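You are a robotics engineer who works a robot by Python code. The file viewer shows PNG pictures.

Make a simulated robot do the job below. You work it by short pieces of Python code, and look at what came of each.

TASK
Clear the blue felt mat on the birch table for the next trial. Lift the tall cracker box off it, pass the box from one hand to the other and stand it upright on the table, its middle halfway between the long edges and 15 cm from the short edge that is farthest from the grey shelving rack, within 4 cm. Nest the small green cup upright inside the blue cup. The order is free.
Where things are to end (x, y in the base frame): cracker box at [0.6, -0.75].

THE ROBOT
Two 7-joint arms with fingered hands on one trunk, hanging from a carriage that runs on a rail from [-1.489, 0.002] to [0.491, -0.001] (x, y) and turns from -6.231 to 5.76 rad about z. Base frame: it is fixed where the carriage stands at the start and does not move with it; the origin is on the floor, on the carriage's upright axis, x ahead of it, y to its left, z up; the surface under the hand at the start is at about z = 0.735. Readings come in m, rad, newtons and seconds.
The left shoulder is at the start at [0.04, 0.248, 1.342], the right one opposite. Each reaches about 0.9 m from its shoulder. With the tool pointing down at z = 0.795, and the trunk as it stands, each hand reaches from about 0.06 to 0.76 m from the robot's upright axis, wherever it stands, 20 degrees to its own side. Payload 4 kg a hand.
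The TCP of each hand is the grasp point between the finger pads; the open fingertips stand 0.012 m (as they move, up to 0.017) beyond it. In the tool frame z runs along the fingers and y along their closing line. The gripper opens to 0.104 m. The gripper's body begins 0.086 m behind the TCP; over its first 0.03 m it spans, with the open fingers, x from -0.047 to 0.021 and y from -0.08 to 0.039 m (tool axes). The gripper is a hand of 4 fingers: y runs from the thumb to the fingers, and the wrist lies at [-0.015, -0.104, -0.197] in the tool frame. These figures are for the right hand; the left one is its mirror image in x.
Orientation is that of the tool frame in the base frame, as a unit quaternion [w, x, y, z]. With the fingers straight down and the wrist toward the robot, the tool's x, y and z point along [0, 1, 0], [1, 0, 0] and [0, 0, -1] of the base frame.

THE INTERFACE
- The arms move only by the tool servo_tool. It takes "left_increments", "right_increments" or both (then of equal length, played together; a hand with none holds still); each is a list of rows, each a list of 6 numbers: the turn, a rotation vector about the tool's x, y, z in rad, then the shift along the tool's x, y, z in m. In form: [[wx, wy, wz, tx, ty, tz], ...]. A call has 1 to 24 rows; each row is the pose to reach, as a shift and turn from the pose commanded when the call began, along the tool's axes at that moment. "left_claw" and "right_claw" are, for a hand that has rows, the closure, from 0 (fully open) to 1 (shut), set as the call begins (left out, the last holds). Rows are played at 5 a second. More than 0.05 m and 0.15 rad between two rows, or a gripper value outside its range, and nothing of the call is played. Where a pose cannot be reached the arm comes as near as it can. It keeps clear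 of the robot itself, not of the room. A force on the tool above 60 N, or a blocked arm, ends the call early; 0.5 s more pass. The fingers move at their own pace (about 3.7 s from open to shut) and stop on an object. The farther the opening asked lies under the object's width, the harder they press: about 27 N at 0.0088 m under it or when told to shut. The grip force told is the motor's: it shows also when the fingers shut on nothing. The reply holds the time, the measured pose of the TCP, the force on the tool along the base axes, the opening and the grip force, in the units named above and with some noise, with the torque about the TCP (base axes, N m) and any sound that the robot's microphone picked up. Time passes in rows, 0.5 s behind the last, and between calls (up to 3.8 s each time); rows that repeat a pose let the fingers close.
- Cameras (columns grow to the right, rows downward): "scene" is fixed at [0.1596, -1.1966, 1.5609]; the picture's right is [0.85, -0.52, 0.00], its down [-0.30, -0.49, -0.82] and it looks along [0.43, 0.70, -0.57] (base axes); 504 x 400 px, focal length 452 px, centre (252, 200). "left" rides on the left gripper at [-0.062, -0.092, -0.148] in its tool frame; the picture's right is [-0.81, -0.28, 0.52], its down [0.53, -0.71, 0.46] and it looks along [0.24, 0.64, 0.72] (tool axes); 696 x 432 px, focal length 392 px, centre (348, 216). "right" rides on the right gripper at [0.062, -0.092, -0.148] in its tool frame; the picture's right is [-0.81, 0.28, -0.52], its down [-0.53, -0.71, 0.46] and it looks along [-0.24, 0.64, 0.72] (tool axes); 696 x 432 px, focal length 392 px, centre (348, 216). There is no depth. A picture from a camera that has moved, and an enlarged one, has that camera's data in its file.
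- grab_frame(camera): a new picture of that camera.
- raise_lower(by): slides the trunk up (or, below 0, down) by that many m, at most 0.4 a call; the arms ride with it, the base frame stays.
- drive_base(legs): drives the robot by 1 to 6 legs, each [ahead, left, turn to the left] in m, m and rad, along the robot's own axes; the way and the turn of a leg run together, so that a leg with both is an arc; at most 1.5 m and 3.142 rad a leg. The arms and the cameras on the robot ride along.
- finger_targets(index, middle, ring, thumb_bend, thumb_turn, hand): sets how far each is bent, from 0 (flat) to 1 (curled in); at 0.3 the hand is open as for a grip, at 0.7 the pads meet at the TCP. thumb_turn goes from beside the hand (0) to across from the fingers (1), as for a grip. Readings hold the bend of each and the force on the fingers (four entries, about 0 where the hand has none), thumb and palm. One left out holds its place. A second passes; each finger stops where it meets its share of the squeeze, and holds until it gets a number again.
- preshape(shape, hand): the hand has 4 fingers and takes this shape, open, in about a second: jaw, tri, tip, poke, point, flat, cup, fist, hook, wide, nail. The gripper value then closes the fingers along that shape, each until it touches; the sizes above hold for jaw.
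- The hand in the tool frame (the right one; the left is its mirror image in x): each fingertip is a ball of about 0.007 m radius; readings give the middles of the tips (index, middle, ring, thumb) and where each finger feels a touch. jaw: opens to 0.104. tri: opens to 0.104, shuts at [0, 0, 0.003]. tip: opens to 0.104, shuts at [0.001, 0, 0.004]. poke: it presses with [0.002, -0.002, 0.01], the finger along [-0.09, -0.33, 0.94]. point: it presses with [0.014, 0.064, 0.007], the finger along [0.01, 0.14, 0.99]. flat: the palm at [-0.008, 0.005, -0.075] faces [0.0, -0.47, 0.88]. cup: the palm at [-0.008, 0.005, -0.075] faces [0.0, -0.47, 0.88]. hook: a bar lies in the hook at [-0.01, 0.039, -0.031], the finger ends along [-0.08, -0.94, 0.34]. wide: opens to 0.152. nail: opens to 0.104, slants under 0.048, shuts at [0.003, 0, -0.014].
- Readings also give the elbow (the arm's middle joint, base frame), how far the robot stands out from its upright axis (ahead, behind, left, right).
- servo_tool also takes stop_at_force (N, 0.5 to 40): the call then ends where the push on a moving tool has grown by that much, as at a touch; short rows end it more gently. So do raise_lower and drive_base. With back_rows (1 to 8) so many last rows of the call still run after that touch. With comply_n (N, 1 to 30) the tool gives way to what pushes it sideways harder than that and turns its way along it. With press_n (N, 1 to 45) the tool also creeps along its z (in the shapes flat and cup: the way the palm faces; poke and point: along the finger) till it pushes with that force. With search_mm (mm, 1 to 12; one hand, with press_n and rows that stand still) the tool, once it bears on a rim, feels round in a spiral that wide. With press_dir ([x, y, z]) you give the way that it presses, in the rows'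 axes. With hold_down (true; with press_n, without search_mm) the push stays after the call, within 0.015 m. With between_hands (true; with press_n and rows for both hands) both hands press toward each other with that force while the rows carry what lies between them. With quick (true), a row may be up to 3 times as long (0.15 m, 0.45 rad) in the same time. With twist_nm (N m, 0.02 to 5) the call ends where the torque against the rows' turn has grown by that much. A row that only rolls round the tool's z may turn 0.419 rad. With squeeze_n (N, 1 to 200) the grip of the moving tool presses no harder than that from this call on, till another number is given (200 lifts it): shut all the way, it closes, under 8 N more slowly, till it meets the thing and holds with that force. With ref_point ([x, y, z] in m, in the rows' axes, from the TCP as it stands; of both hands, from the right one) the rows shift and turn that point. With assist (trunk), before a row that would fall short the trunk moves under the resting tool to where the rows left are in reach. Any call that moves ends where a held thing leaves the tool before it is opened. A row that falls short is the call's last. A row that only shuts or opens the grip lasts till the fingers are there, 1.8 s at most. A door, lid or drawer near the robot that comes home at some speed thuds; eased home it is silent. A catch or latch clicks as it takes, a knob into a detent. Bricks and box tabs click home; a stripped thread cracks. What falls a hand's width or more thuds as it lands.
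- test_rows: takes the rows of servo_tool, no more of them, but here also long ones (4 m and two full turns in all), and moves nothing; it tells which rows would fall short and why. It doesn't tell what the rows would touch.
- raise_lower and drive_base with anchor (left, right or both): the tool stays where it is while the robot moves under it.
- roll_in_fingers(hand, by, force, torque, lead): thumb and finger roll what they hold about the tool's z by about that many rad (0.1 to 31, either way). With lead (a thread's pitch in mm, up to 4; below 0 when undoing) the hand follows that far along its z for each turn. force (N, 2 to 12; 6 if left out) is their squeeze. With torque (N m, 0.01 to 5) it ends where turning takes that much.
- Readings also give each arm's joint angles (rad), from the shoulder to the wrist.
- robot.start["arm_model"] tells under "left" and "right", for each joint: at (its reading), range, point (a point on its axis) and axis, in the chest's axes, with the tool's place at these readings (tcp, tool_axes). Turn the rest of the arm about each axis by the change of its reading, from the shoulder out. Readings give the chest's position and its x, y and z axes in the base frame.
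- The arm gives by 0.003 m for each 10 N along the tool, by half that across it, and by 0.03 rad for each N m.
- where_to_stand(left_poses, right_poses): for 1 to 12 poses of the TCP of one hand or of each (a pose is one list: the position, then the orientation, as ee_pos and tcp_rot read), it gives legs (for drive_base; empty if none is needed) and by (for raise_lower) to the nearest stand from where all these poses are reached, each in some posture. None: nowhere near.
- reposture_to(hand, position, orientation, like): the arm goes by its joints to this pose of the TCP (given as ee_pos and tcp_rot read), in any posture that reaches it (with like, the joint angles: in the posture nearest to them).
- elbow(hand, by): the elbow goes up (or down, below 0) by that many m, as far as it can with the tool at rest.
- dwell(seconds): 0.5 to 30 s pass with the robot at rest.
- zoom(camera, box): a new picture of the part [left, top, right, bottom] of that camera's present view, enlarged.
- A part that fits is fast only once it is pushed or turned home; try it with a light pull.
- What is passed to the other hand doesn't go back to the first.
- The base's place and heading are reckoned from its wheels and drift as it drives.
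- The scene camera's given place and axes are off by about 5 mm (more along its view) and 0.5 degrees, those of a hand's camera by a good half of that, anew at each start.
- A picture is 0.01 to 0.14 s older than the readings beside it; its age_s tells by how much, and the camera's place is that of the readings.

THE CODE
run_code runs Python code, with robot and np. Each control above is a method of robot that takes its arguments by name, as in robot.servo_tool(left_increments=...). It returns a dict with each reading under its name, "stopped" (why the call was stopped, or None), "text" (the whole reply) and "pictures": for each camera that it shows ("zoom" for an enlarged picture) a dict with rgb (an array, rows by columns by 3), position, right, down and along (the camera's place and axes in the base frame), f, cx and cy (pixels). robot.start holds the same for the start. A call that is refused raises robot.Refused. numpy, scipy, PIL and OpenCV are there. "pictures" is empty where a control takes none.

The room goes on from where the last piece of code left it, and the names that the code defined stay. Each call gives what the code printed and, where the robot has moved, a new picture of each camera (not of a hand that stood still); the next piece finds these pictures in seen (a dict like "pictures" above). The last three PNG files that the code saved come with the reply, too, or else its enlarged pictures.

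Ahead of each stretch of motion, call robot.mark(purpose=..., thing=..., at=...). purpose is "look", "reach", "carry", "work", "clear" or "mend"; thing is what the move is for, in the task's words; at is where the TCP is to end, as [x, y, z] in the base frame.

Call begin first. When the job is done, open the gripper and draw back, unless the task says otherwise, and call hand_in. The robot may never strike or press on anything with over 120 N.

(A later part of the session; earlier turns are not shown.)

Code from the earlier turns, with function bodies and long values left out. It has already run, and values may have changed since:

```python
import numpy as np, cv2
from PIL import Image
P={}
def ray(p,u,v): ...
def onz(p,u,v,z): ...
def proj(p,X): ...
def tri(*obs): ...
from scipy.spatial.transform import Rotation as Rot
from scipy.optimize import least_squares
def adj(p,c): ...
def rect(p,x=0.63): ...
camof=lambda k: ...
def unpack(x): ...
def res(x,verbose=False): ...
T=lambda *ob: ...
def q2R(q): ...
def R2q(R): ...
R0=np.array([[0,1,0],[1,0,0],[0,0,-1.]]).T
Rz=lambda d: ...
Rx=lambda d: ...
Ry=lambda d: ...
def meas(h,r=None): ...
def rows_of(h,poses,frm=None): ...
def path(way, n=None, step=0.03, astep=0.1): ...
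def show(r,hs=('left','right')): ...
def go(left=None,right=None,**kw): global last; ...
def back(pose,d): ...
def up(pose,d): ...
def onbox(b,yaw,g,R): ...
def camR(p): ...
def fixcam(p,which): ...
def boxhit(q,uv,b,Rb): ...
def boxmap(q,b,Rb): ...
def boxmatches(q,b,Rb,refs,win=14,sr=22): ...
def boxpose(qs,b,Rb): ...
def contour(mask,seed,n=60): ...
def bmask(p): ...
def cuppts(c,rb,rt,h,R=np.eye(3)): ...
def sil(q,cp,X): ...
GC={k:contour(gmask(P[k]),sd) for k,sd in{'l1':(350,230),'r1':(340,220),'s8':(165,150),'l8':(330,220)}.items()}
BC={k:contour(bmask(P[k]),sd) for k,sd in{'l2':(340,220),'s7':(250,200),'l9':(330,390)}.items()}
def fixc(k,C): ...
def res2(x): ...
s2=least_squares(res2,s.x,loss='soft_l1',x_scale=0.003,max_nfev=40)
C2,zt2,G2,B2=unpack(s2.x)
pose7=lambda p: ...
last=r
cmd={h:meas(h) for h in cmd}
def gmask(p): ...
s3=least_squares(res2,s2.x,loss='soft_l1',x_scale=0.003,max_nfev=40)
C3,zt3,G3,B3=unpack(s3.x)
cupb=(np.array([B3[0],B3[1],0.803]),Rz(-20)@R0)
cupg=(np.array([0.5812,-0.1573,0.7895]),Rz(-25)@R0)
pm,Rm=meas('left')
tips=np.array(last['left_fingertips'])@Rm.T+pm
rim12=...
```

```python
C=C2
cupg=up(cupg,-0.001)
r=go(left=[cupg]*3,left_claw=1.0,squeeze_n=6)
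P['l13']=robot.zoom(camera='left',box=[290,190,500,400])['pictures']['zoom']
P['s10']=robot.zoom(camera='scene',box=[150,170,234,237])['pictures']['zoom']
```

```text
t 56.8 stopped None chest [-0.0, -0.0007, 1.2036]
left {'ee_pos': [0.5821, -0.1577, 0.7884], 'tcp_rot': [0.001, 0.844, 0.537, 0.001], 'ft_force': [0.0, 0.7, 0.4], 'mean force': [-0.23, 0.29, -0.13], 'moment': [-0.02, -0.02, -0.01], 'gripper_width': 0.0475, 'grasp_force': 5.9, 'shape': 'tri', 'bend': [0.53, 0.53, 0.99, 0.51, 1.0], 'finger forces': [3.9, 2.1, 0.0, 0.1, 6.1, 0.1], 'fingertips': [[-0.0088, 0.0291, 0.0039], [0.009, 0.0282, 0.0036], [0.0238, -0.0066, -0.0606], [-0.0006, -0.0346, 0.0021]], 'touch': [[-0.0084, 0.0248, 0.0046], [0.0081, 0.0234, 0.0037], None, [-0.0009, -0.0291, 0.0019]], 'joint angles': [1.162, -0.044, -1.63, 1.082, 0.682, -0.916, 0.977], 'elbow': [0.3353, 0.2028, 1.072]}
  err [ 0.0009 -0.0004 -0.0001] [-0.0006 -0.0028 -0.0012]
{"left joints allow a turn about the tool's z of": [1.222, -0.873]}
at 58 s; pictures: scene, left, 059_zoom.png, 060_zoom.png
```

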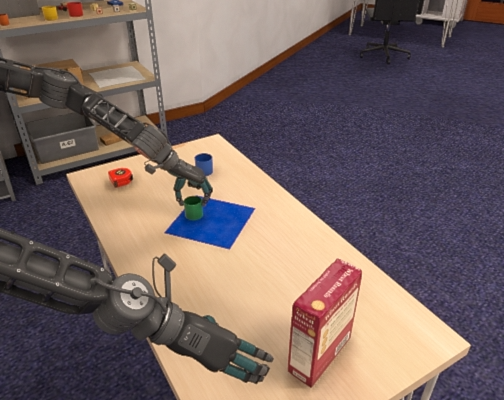

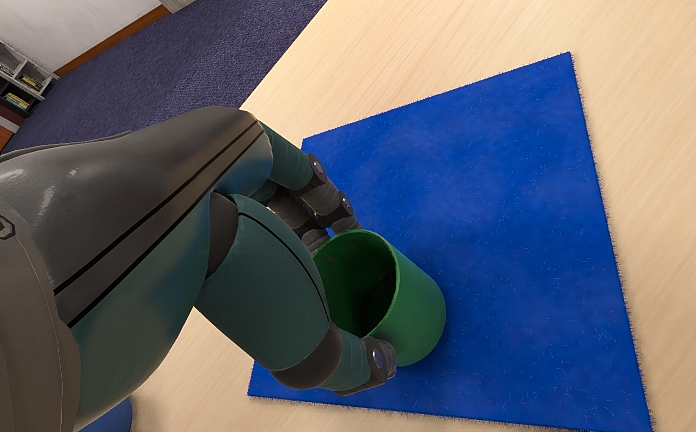

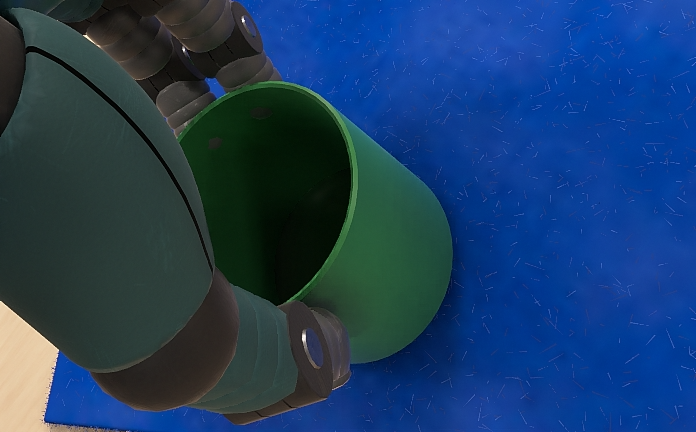

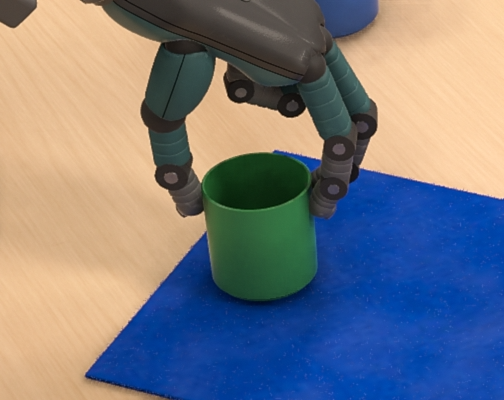

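```python
Rb_=Rz(-20)@R0
bxy=np.array([0.7245,0.0577])
off=Rb_@np.array([0.0,-0.002,0])
cupb=(np.array([bxy[0]-off[0],bxy[1]-off[1],0.805]),Rb_)
robot.mark(purpose='carry',thing='small green cup',at=[float(a) for a in cupb[0]])
pl=path([cmd['left'],up(cupg,0.08),up(cupb,0.08),up(cupb,0.053)],n=18)
r=go(left=pl)
P['l14']=robot.zoom(camera='left',box=[290,190,530,420])['pictures']['zoom']
P['s11']=robot.zoom(camera='scene',box=[162,115,246,182])['pictures']['zoom']
```

```text
t 62.7 stopped None chest [-0.0, -0.0006, 1.2041]
left {'ee_pos': [0.728, 0.0569, 0.8586], 'tcp_rot': [0.0, 0.82, 0.572, 0.002], 'ft_force': [1.0, -1.0, -0.5], 'moment': [-0.02, -0.02, -0.02], 'gripper_width': 0.0469, 'grasp_force': 6.4, 'shape': 'tri', 'bend': [0.53, 0.53, 1.0, 0.5, 1.0], 'finger forces': [3.1, 2.4, 0.1, 0.0, 5.5, 0.1], 'fingertips': [[-0.0088, 0.0291, 0.0039], [0.009, 0.0282, 0.0036], [0.0256, -0.0043, -0.0651], [-0.0006, -0.0346, 0.0021]], 'touch': [[-0.0084, 0.0245, 0.0042], [0.0083, 0.0243, 0.0039], None, [-0.0011, -0.0297, 0.0026]], 'joint angles': [1.271, 0.269, -1.456, 0.962, 1.031, -0.833, 0.466], 'elbow': [0.3497, 0.3058, 1.11]}
  err [ 0.0016 -0.0001  0.0006] [ 0.0023 -0.0033 -0.0036]
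{"left joints allow a turn about the tool's z of": [0.698, -1.222]}
at 64 s; pictures: scene, left, 063_zoom.png, 064_zoom.png
```

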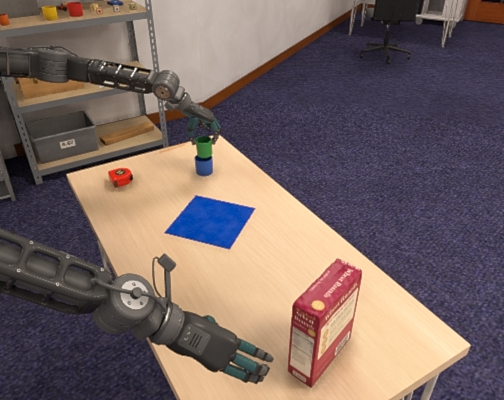

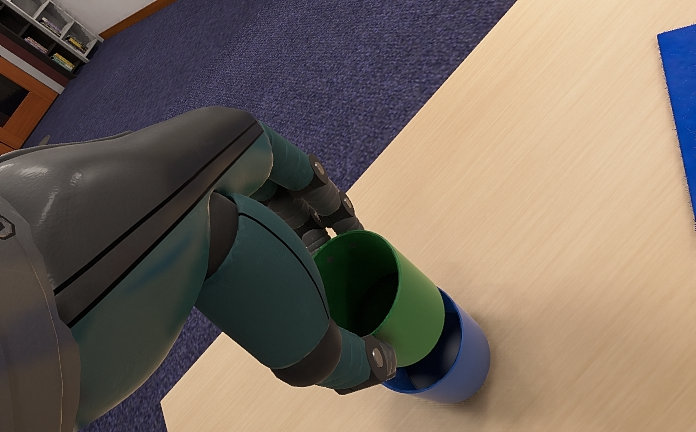

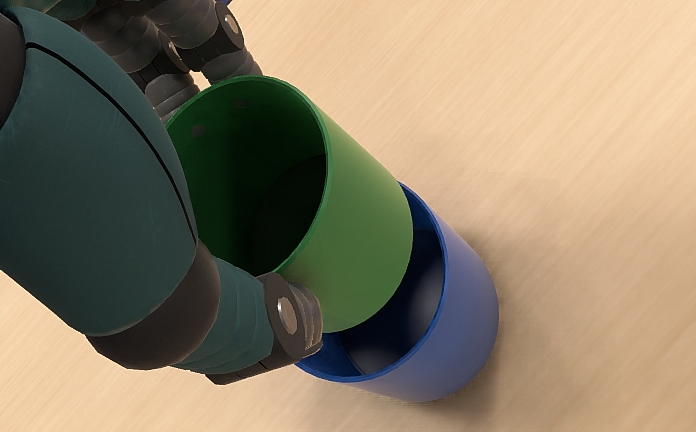

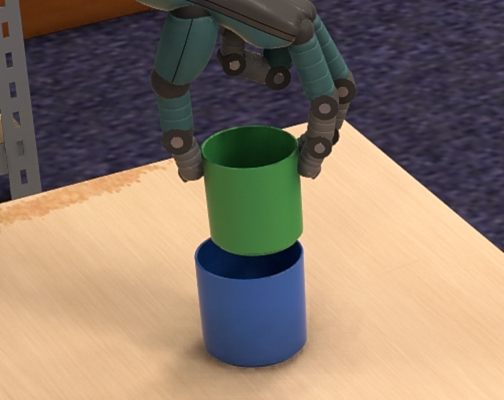

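```python
def gmask2(p):
    a=cv2.GaussianBlur(p['rgb'],(0,0),0.8).astype(int);return (a[...,1]>1.25*a[...,2])&(a[...,1]>a[...,0]+3)
gl=contour(gmask2(P['l14']),(330,220),200); gl=gl[((gl[:,0]>330)|((gl[:,1]<112)&(gl[:,0]>180)))]
gs=contour(gmask2(P['s11']),(252,200),80)
bm=bmask(P['l14']);bm[:170]=0;bm[:,:290]=0
bl=contour(bm,(440,330),200); bl=bl[((bl[:,0]>408)|((bl[:,1]>368)&(bl[:,0]>303)))]
bm=bmask(P['s11']);bm[:225]=0
bs=contour(bm,(252,310),100); bs=bs[bs[:,1]>243]
griml=np.array([(318,113),(327,138),(331,165),(327,197),(315,227),(298,251),(282,267)])
brimL=np.array([(428,206),(441,230),(447,258),(445,288),(436,318),(419,347),(395,368),(365,380)])
grims=np.array([(212,160),(230,167),(252,169),(275,165),(292,156)])
vis=[]
for k,cs in(('l14',[gl,bl,griml,brimL]),('s11',[gs,bs,grims])):
    im=cv2.resize(P[k]['rgb'],None,fx=2,fy=2,interpolation=cv2.INTER_CUBIC)
    for c in cs:
        for u,v in c: cv2.circle(im,(int(2*u),int(2*v)),1,(255,0,0),-1)
    Image.fromarray(im).save(k+'.png')
def ring(q,cp,c,r,R=np.eye(3)): return sil(q,cp,cuppts(c,r,r,0,R))
for Cx,Gx,Bx in((C2,G3,B3),(C3,G3,B3),(C2,G2,B2)):
    ql=fixc('l14',Cx);qs0=fixc('s11',Cx)
    def f(x):
        qs=dict(qs0);qs['position']=qs0['position']+x[8]*qs0['right']+x[9]*qs0['down']
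        R=Rot.from_rotvec([x[3],x[4],0]).as_matrix()
        Gp=cuppts(x[:3],x[10],Gx[2],x[11],R);Bp=cuppts(x[5:8],Bx[4],Bx[2],Bx[3])
        top=x[:3]+R@[0,0,x[11]]
        return np.r_[sil(ql,gl,Gp),sil(qs,gs,Gp),sil(ql,bl,Bp),sil(qs,bs,Bp),2*ring(ql,griml,top,Gx[2],R),2*ring(qs,grims,top,Gx[2],R),2*ring(ql,brimL,x[5:8]+[0,0,Bx[3]],Bx[2])]/0.0003
    ss=least_squares(f,[0.727,0.057,0.806,0,0,0.7245,0.0577,0.735,0,0,0.026,0.0555],loss='soft_l1',x_scale=0.003);x=ss.x
    R=Rot.from_rotvec([x[3],x[4],0]).as_matrix()
    print(x,'rms',np.std(ss.fun).round(2),'\n  bottom off',x[:3]-x[5:8],'top off',x[:3]+R@[0,0,x[11]]-x[5:8],'tilt',np.degrees(x[3:5]))
```

```text
[ 0.727   0.0536  0.8077 -0.0221  0.0047  0.7234  0.0581  0.7354 -0.0008
 -0.0002  0.0259  0.0555] rms 1.3 
  bottom off [ 0.0036 -0.0046  0.0724] top off [ 0.0038 -0.0033  0.1278] tilt [-1.2685  0.2669]
[ 0.7296  0.0549  0.8091 -0.0219  0.0066  0.7257  0.0594  0.7365 -0.0007
 -0.002   0.026   0.0557] rms 1.32 
  bottom off [ 0.0038 -0.0045  0.0726] top off [ 0.0042 -0.0033  0.1283] tilt [-1.2529  0.3765]
[ 0.7266  0.0536  0.8088 -0.0183  0.0005  0.7229  0.058   0.7364 -0.0013
 -0.0009  0.0259  0.0554] rms 1.19 
  bottom off [ 0.0037 -0.0044  0.0724] top off [ 0.0037 -0.0034  0.1278] tilt [-1.0485  0.0296]
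at 64 s; pictures: l14.png, s11.png
```

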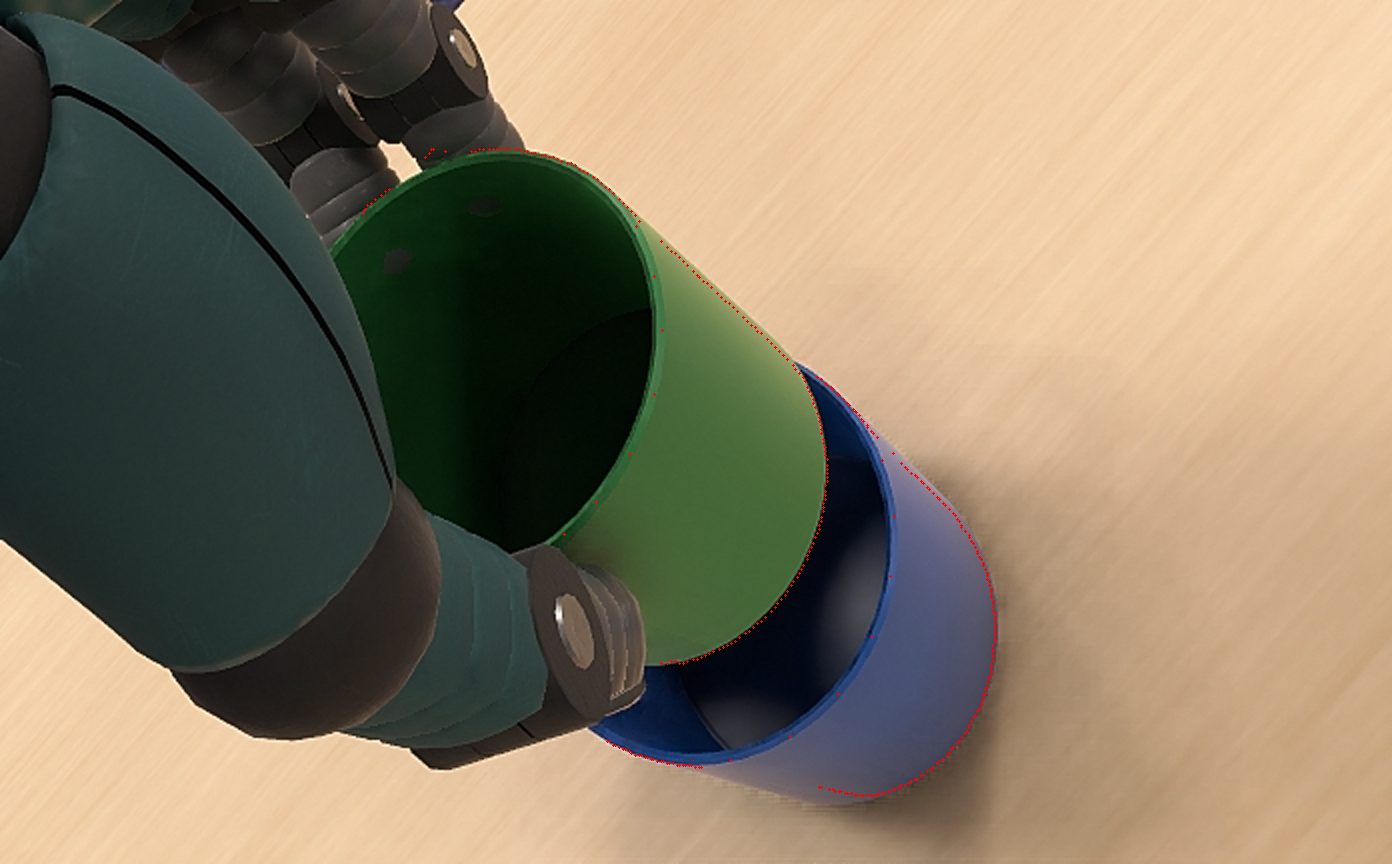

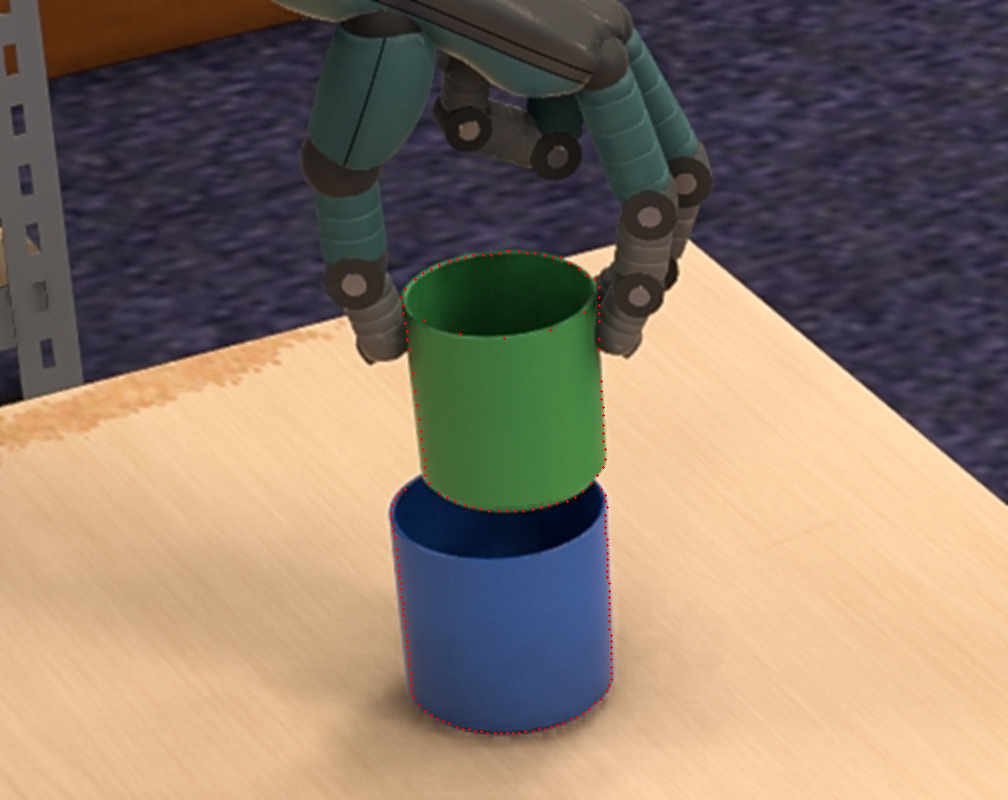

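```python
c=cmd['left']
d=np.array([-0.0037,0.0040,0])
pl=[(c[0]+d*a+[0,0,-z],c[1]) for a,z in[(0.6,0.001),(1,0.004),(1,0.008),(1,0.013),(1,0.018),(1,0.023),(1,0.028),(1,0.033),(1,0.038),(1,0.043),(1,0.047),(1,0.050),(1,0.052)]]
robot.mark(purpose='carry',thing='small green cup',at=[float(a) for a in pl[-1][0]])
r=go(left=pl,stop_at_force=3.5)
P['l15']=robot.zoom(camera='left',box=[290,190,530,420])['pictures']['zoom']
P['s12']=robot.zoom(camera='scene',box=[162,115,246,182])['pictures']['zoom']
```

```text
t 67.5 stopped None chest [0.0001, -0.0007, 1.2039]
left {'ee_pos': [0.7235, 0.0609, 0.8066], 'tcp_rot': [0.001, 0.82, 0.572, 0.003], 'ft_force': [0.7, -0.1, 0.8], 'moment': [0.0, -0.04, -0.03], 'gripper_width': 0.0474, 'grasp_force': 6.1, 'shape': 'tri', 'bend': [0.53, 0.54, 1.0, 0.5, 1.0], 'finger forces': [3.8, 3.4, 0.0, 0.1, 6.4, 0.0], 'fingertips': [[-0.0088, 0.0291, 0.0039], [0.009, 0.0282, 0.0036], [0.0256, -0.0043, -0.0651], [-0.0006, -0.0346, 0.0021]], 'touch': [[-0.0069, 0.0239, 0.0041], [0.0077, 0.0242, 0.0056], None, [-0.0012, -0.0291, 0.0028]], 'joint angles': [1.208, 0.237, -1.491, 0.88, 1.021, -0.735, 0.456], 'elbow': [0.3405, 0.2951, 1.0914]}
  err [ 0.0008 -0.0001  0.0006] [ 0.0018 -0.0061 -0.0036]
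{"left joints allow a turn about the tool's z of": [0.524, -1.047]}
at 69 s; pictures: scene, left, 067_zoom.png, 068_zoom.png
```

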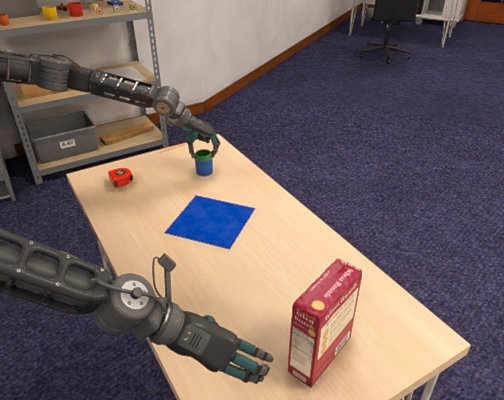

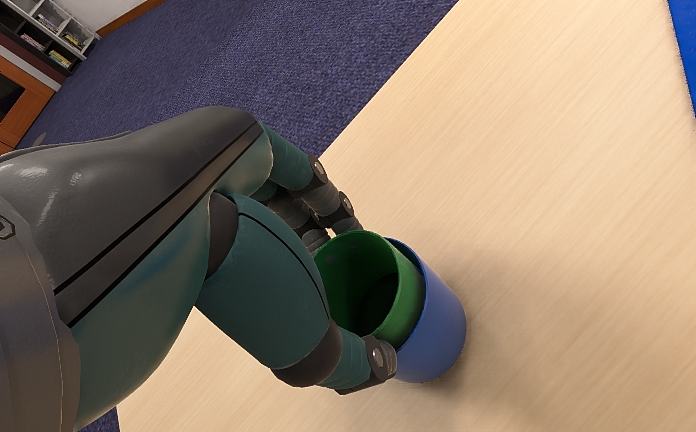

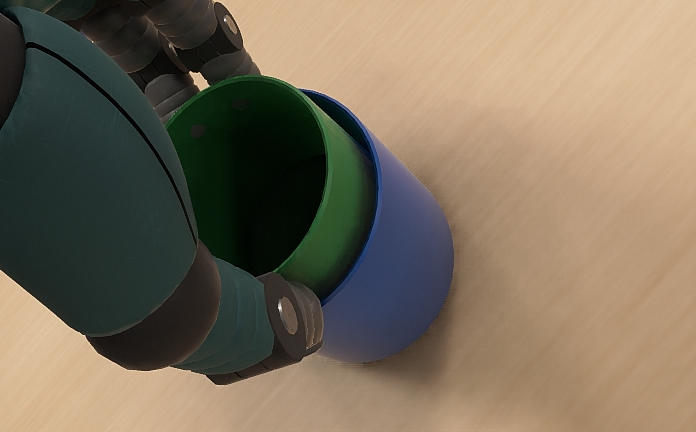

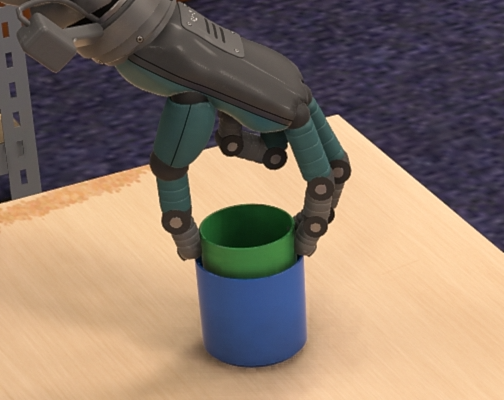

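```python
c=cmd['left']
Le=(np.array([0.62,0.08,0.97]),c[1])
robot.mark(purpose='clear',thing='small green cup',at=[float(a) for a in Le[0]])
pl=[c]*4+path([c,up(c,0.12),Le],n=11)
r=go(left=pl,left_claw=0.0)
P['l16']=robot.grab_frame(camera='left')['pictures']['left']
u,v=proj(fixc('l16',C2),[0.7234,0.058,0.77])[0]
P['l17']=robot.zoom(camera='left',box=[int(u-70),int(v-60),int(u+70),int(v+60)])['pictures']['zoom']
P['s13']=robot.zoom(camera='scene',box=[162,115,246,182])['pictures']['zoom']
P['s14']=robot.zoom(camera='scene',box=[250,240,480,400])['pictures']['zoom']
```

```text
t 73.6 stopped None chest [-0.0, -0.0007, 1.2038]
left {'ee_pos': [0.6215, 0.0797, 0.9708], 'tcp_rot': [0.001, 0.82, 0.573, 0.003], 'ft_force': [0.6, 0.4, -0.1], 'moment': [-0.01, 0.0, 0.02], 'gripper_width': 0.0978, 'grasp_force': 0.2, 'shape': 'tri', 'bend': [0.3, 0.3, 0.95, 0.34, 0.97], 'finger forces': [0.1, 0.0, 0.0, 0.1, 0.0, 0.0], 'fingertips': [[-0.009, 0.0579, 0.0023], [0.0096, 0.0589, 0.0038], [0.0255, -0.0065, -0.0559], [-0.0001, -0.0593, 0.0016]], 'joint angles': [1.386, 0.625, -1.429, 1.662, 0.99, -1.121, 0.761], 'elbow': [0.3179, 0.414, 1.1558]}
  err [ 0.0015 -0.0003  0.0008] [ 0.0018 -0.0061 -0.0019]
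{"left joints allow a turn about the tool's z of": [2.094, -2.443]}
at 76 s; pictures: scene, left, 072_zoom.png, 073_zoom.png, 074_zoom.png
```

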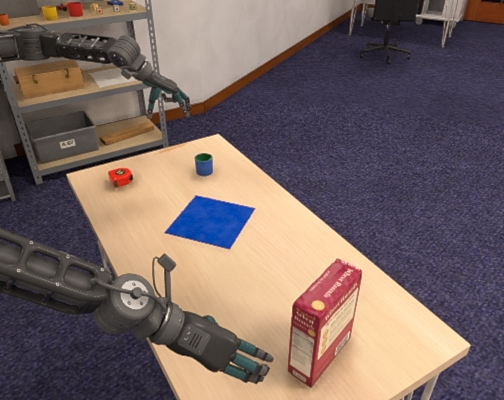

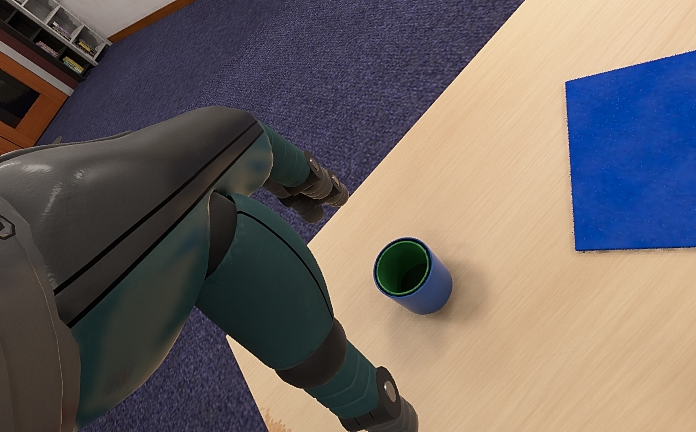

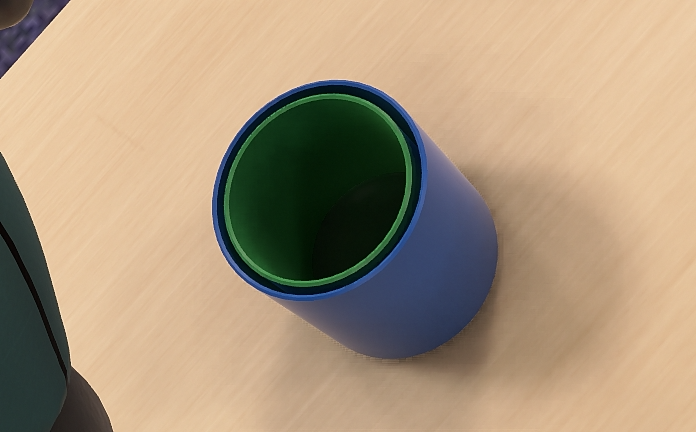

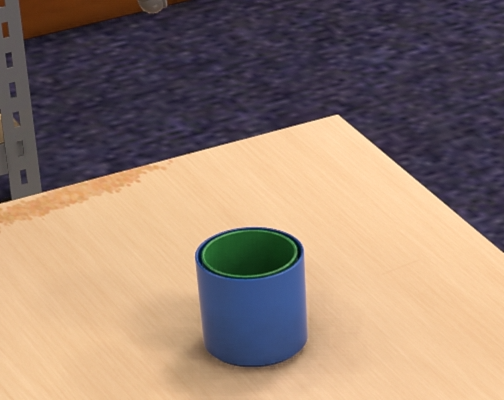

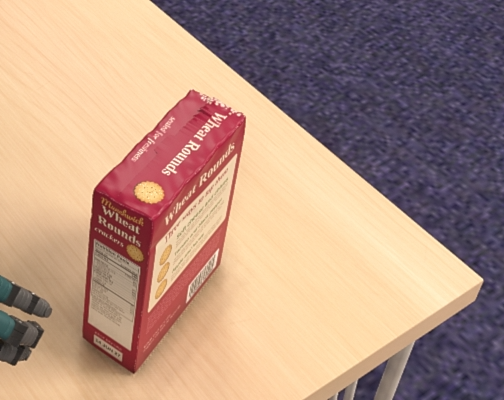

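Request:
hand_in()

```text
Handed in.
```

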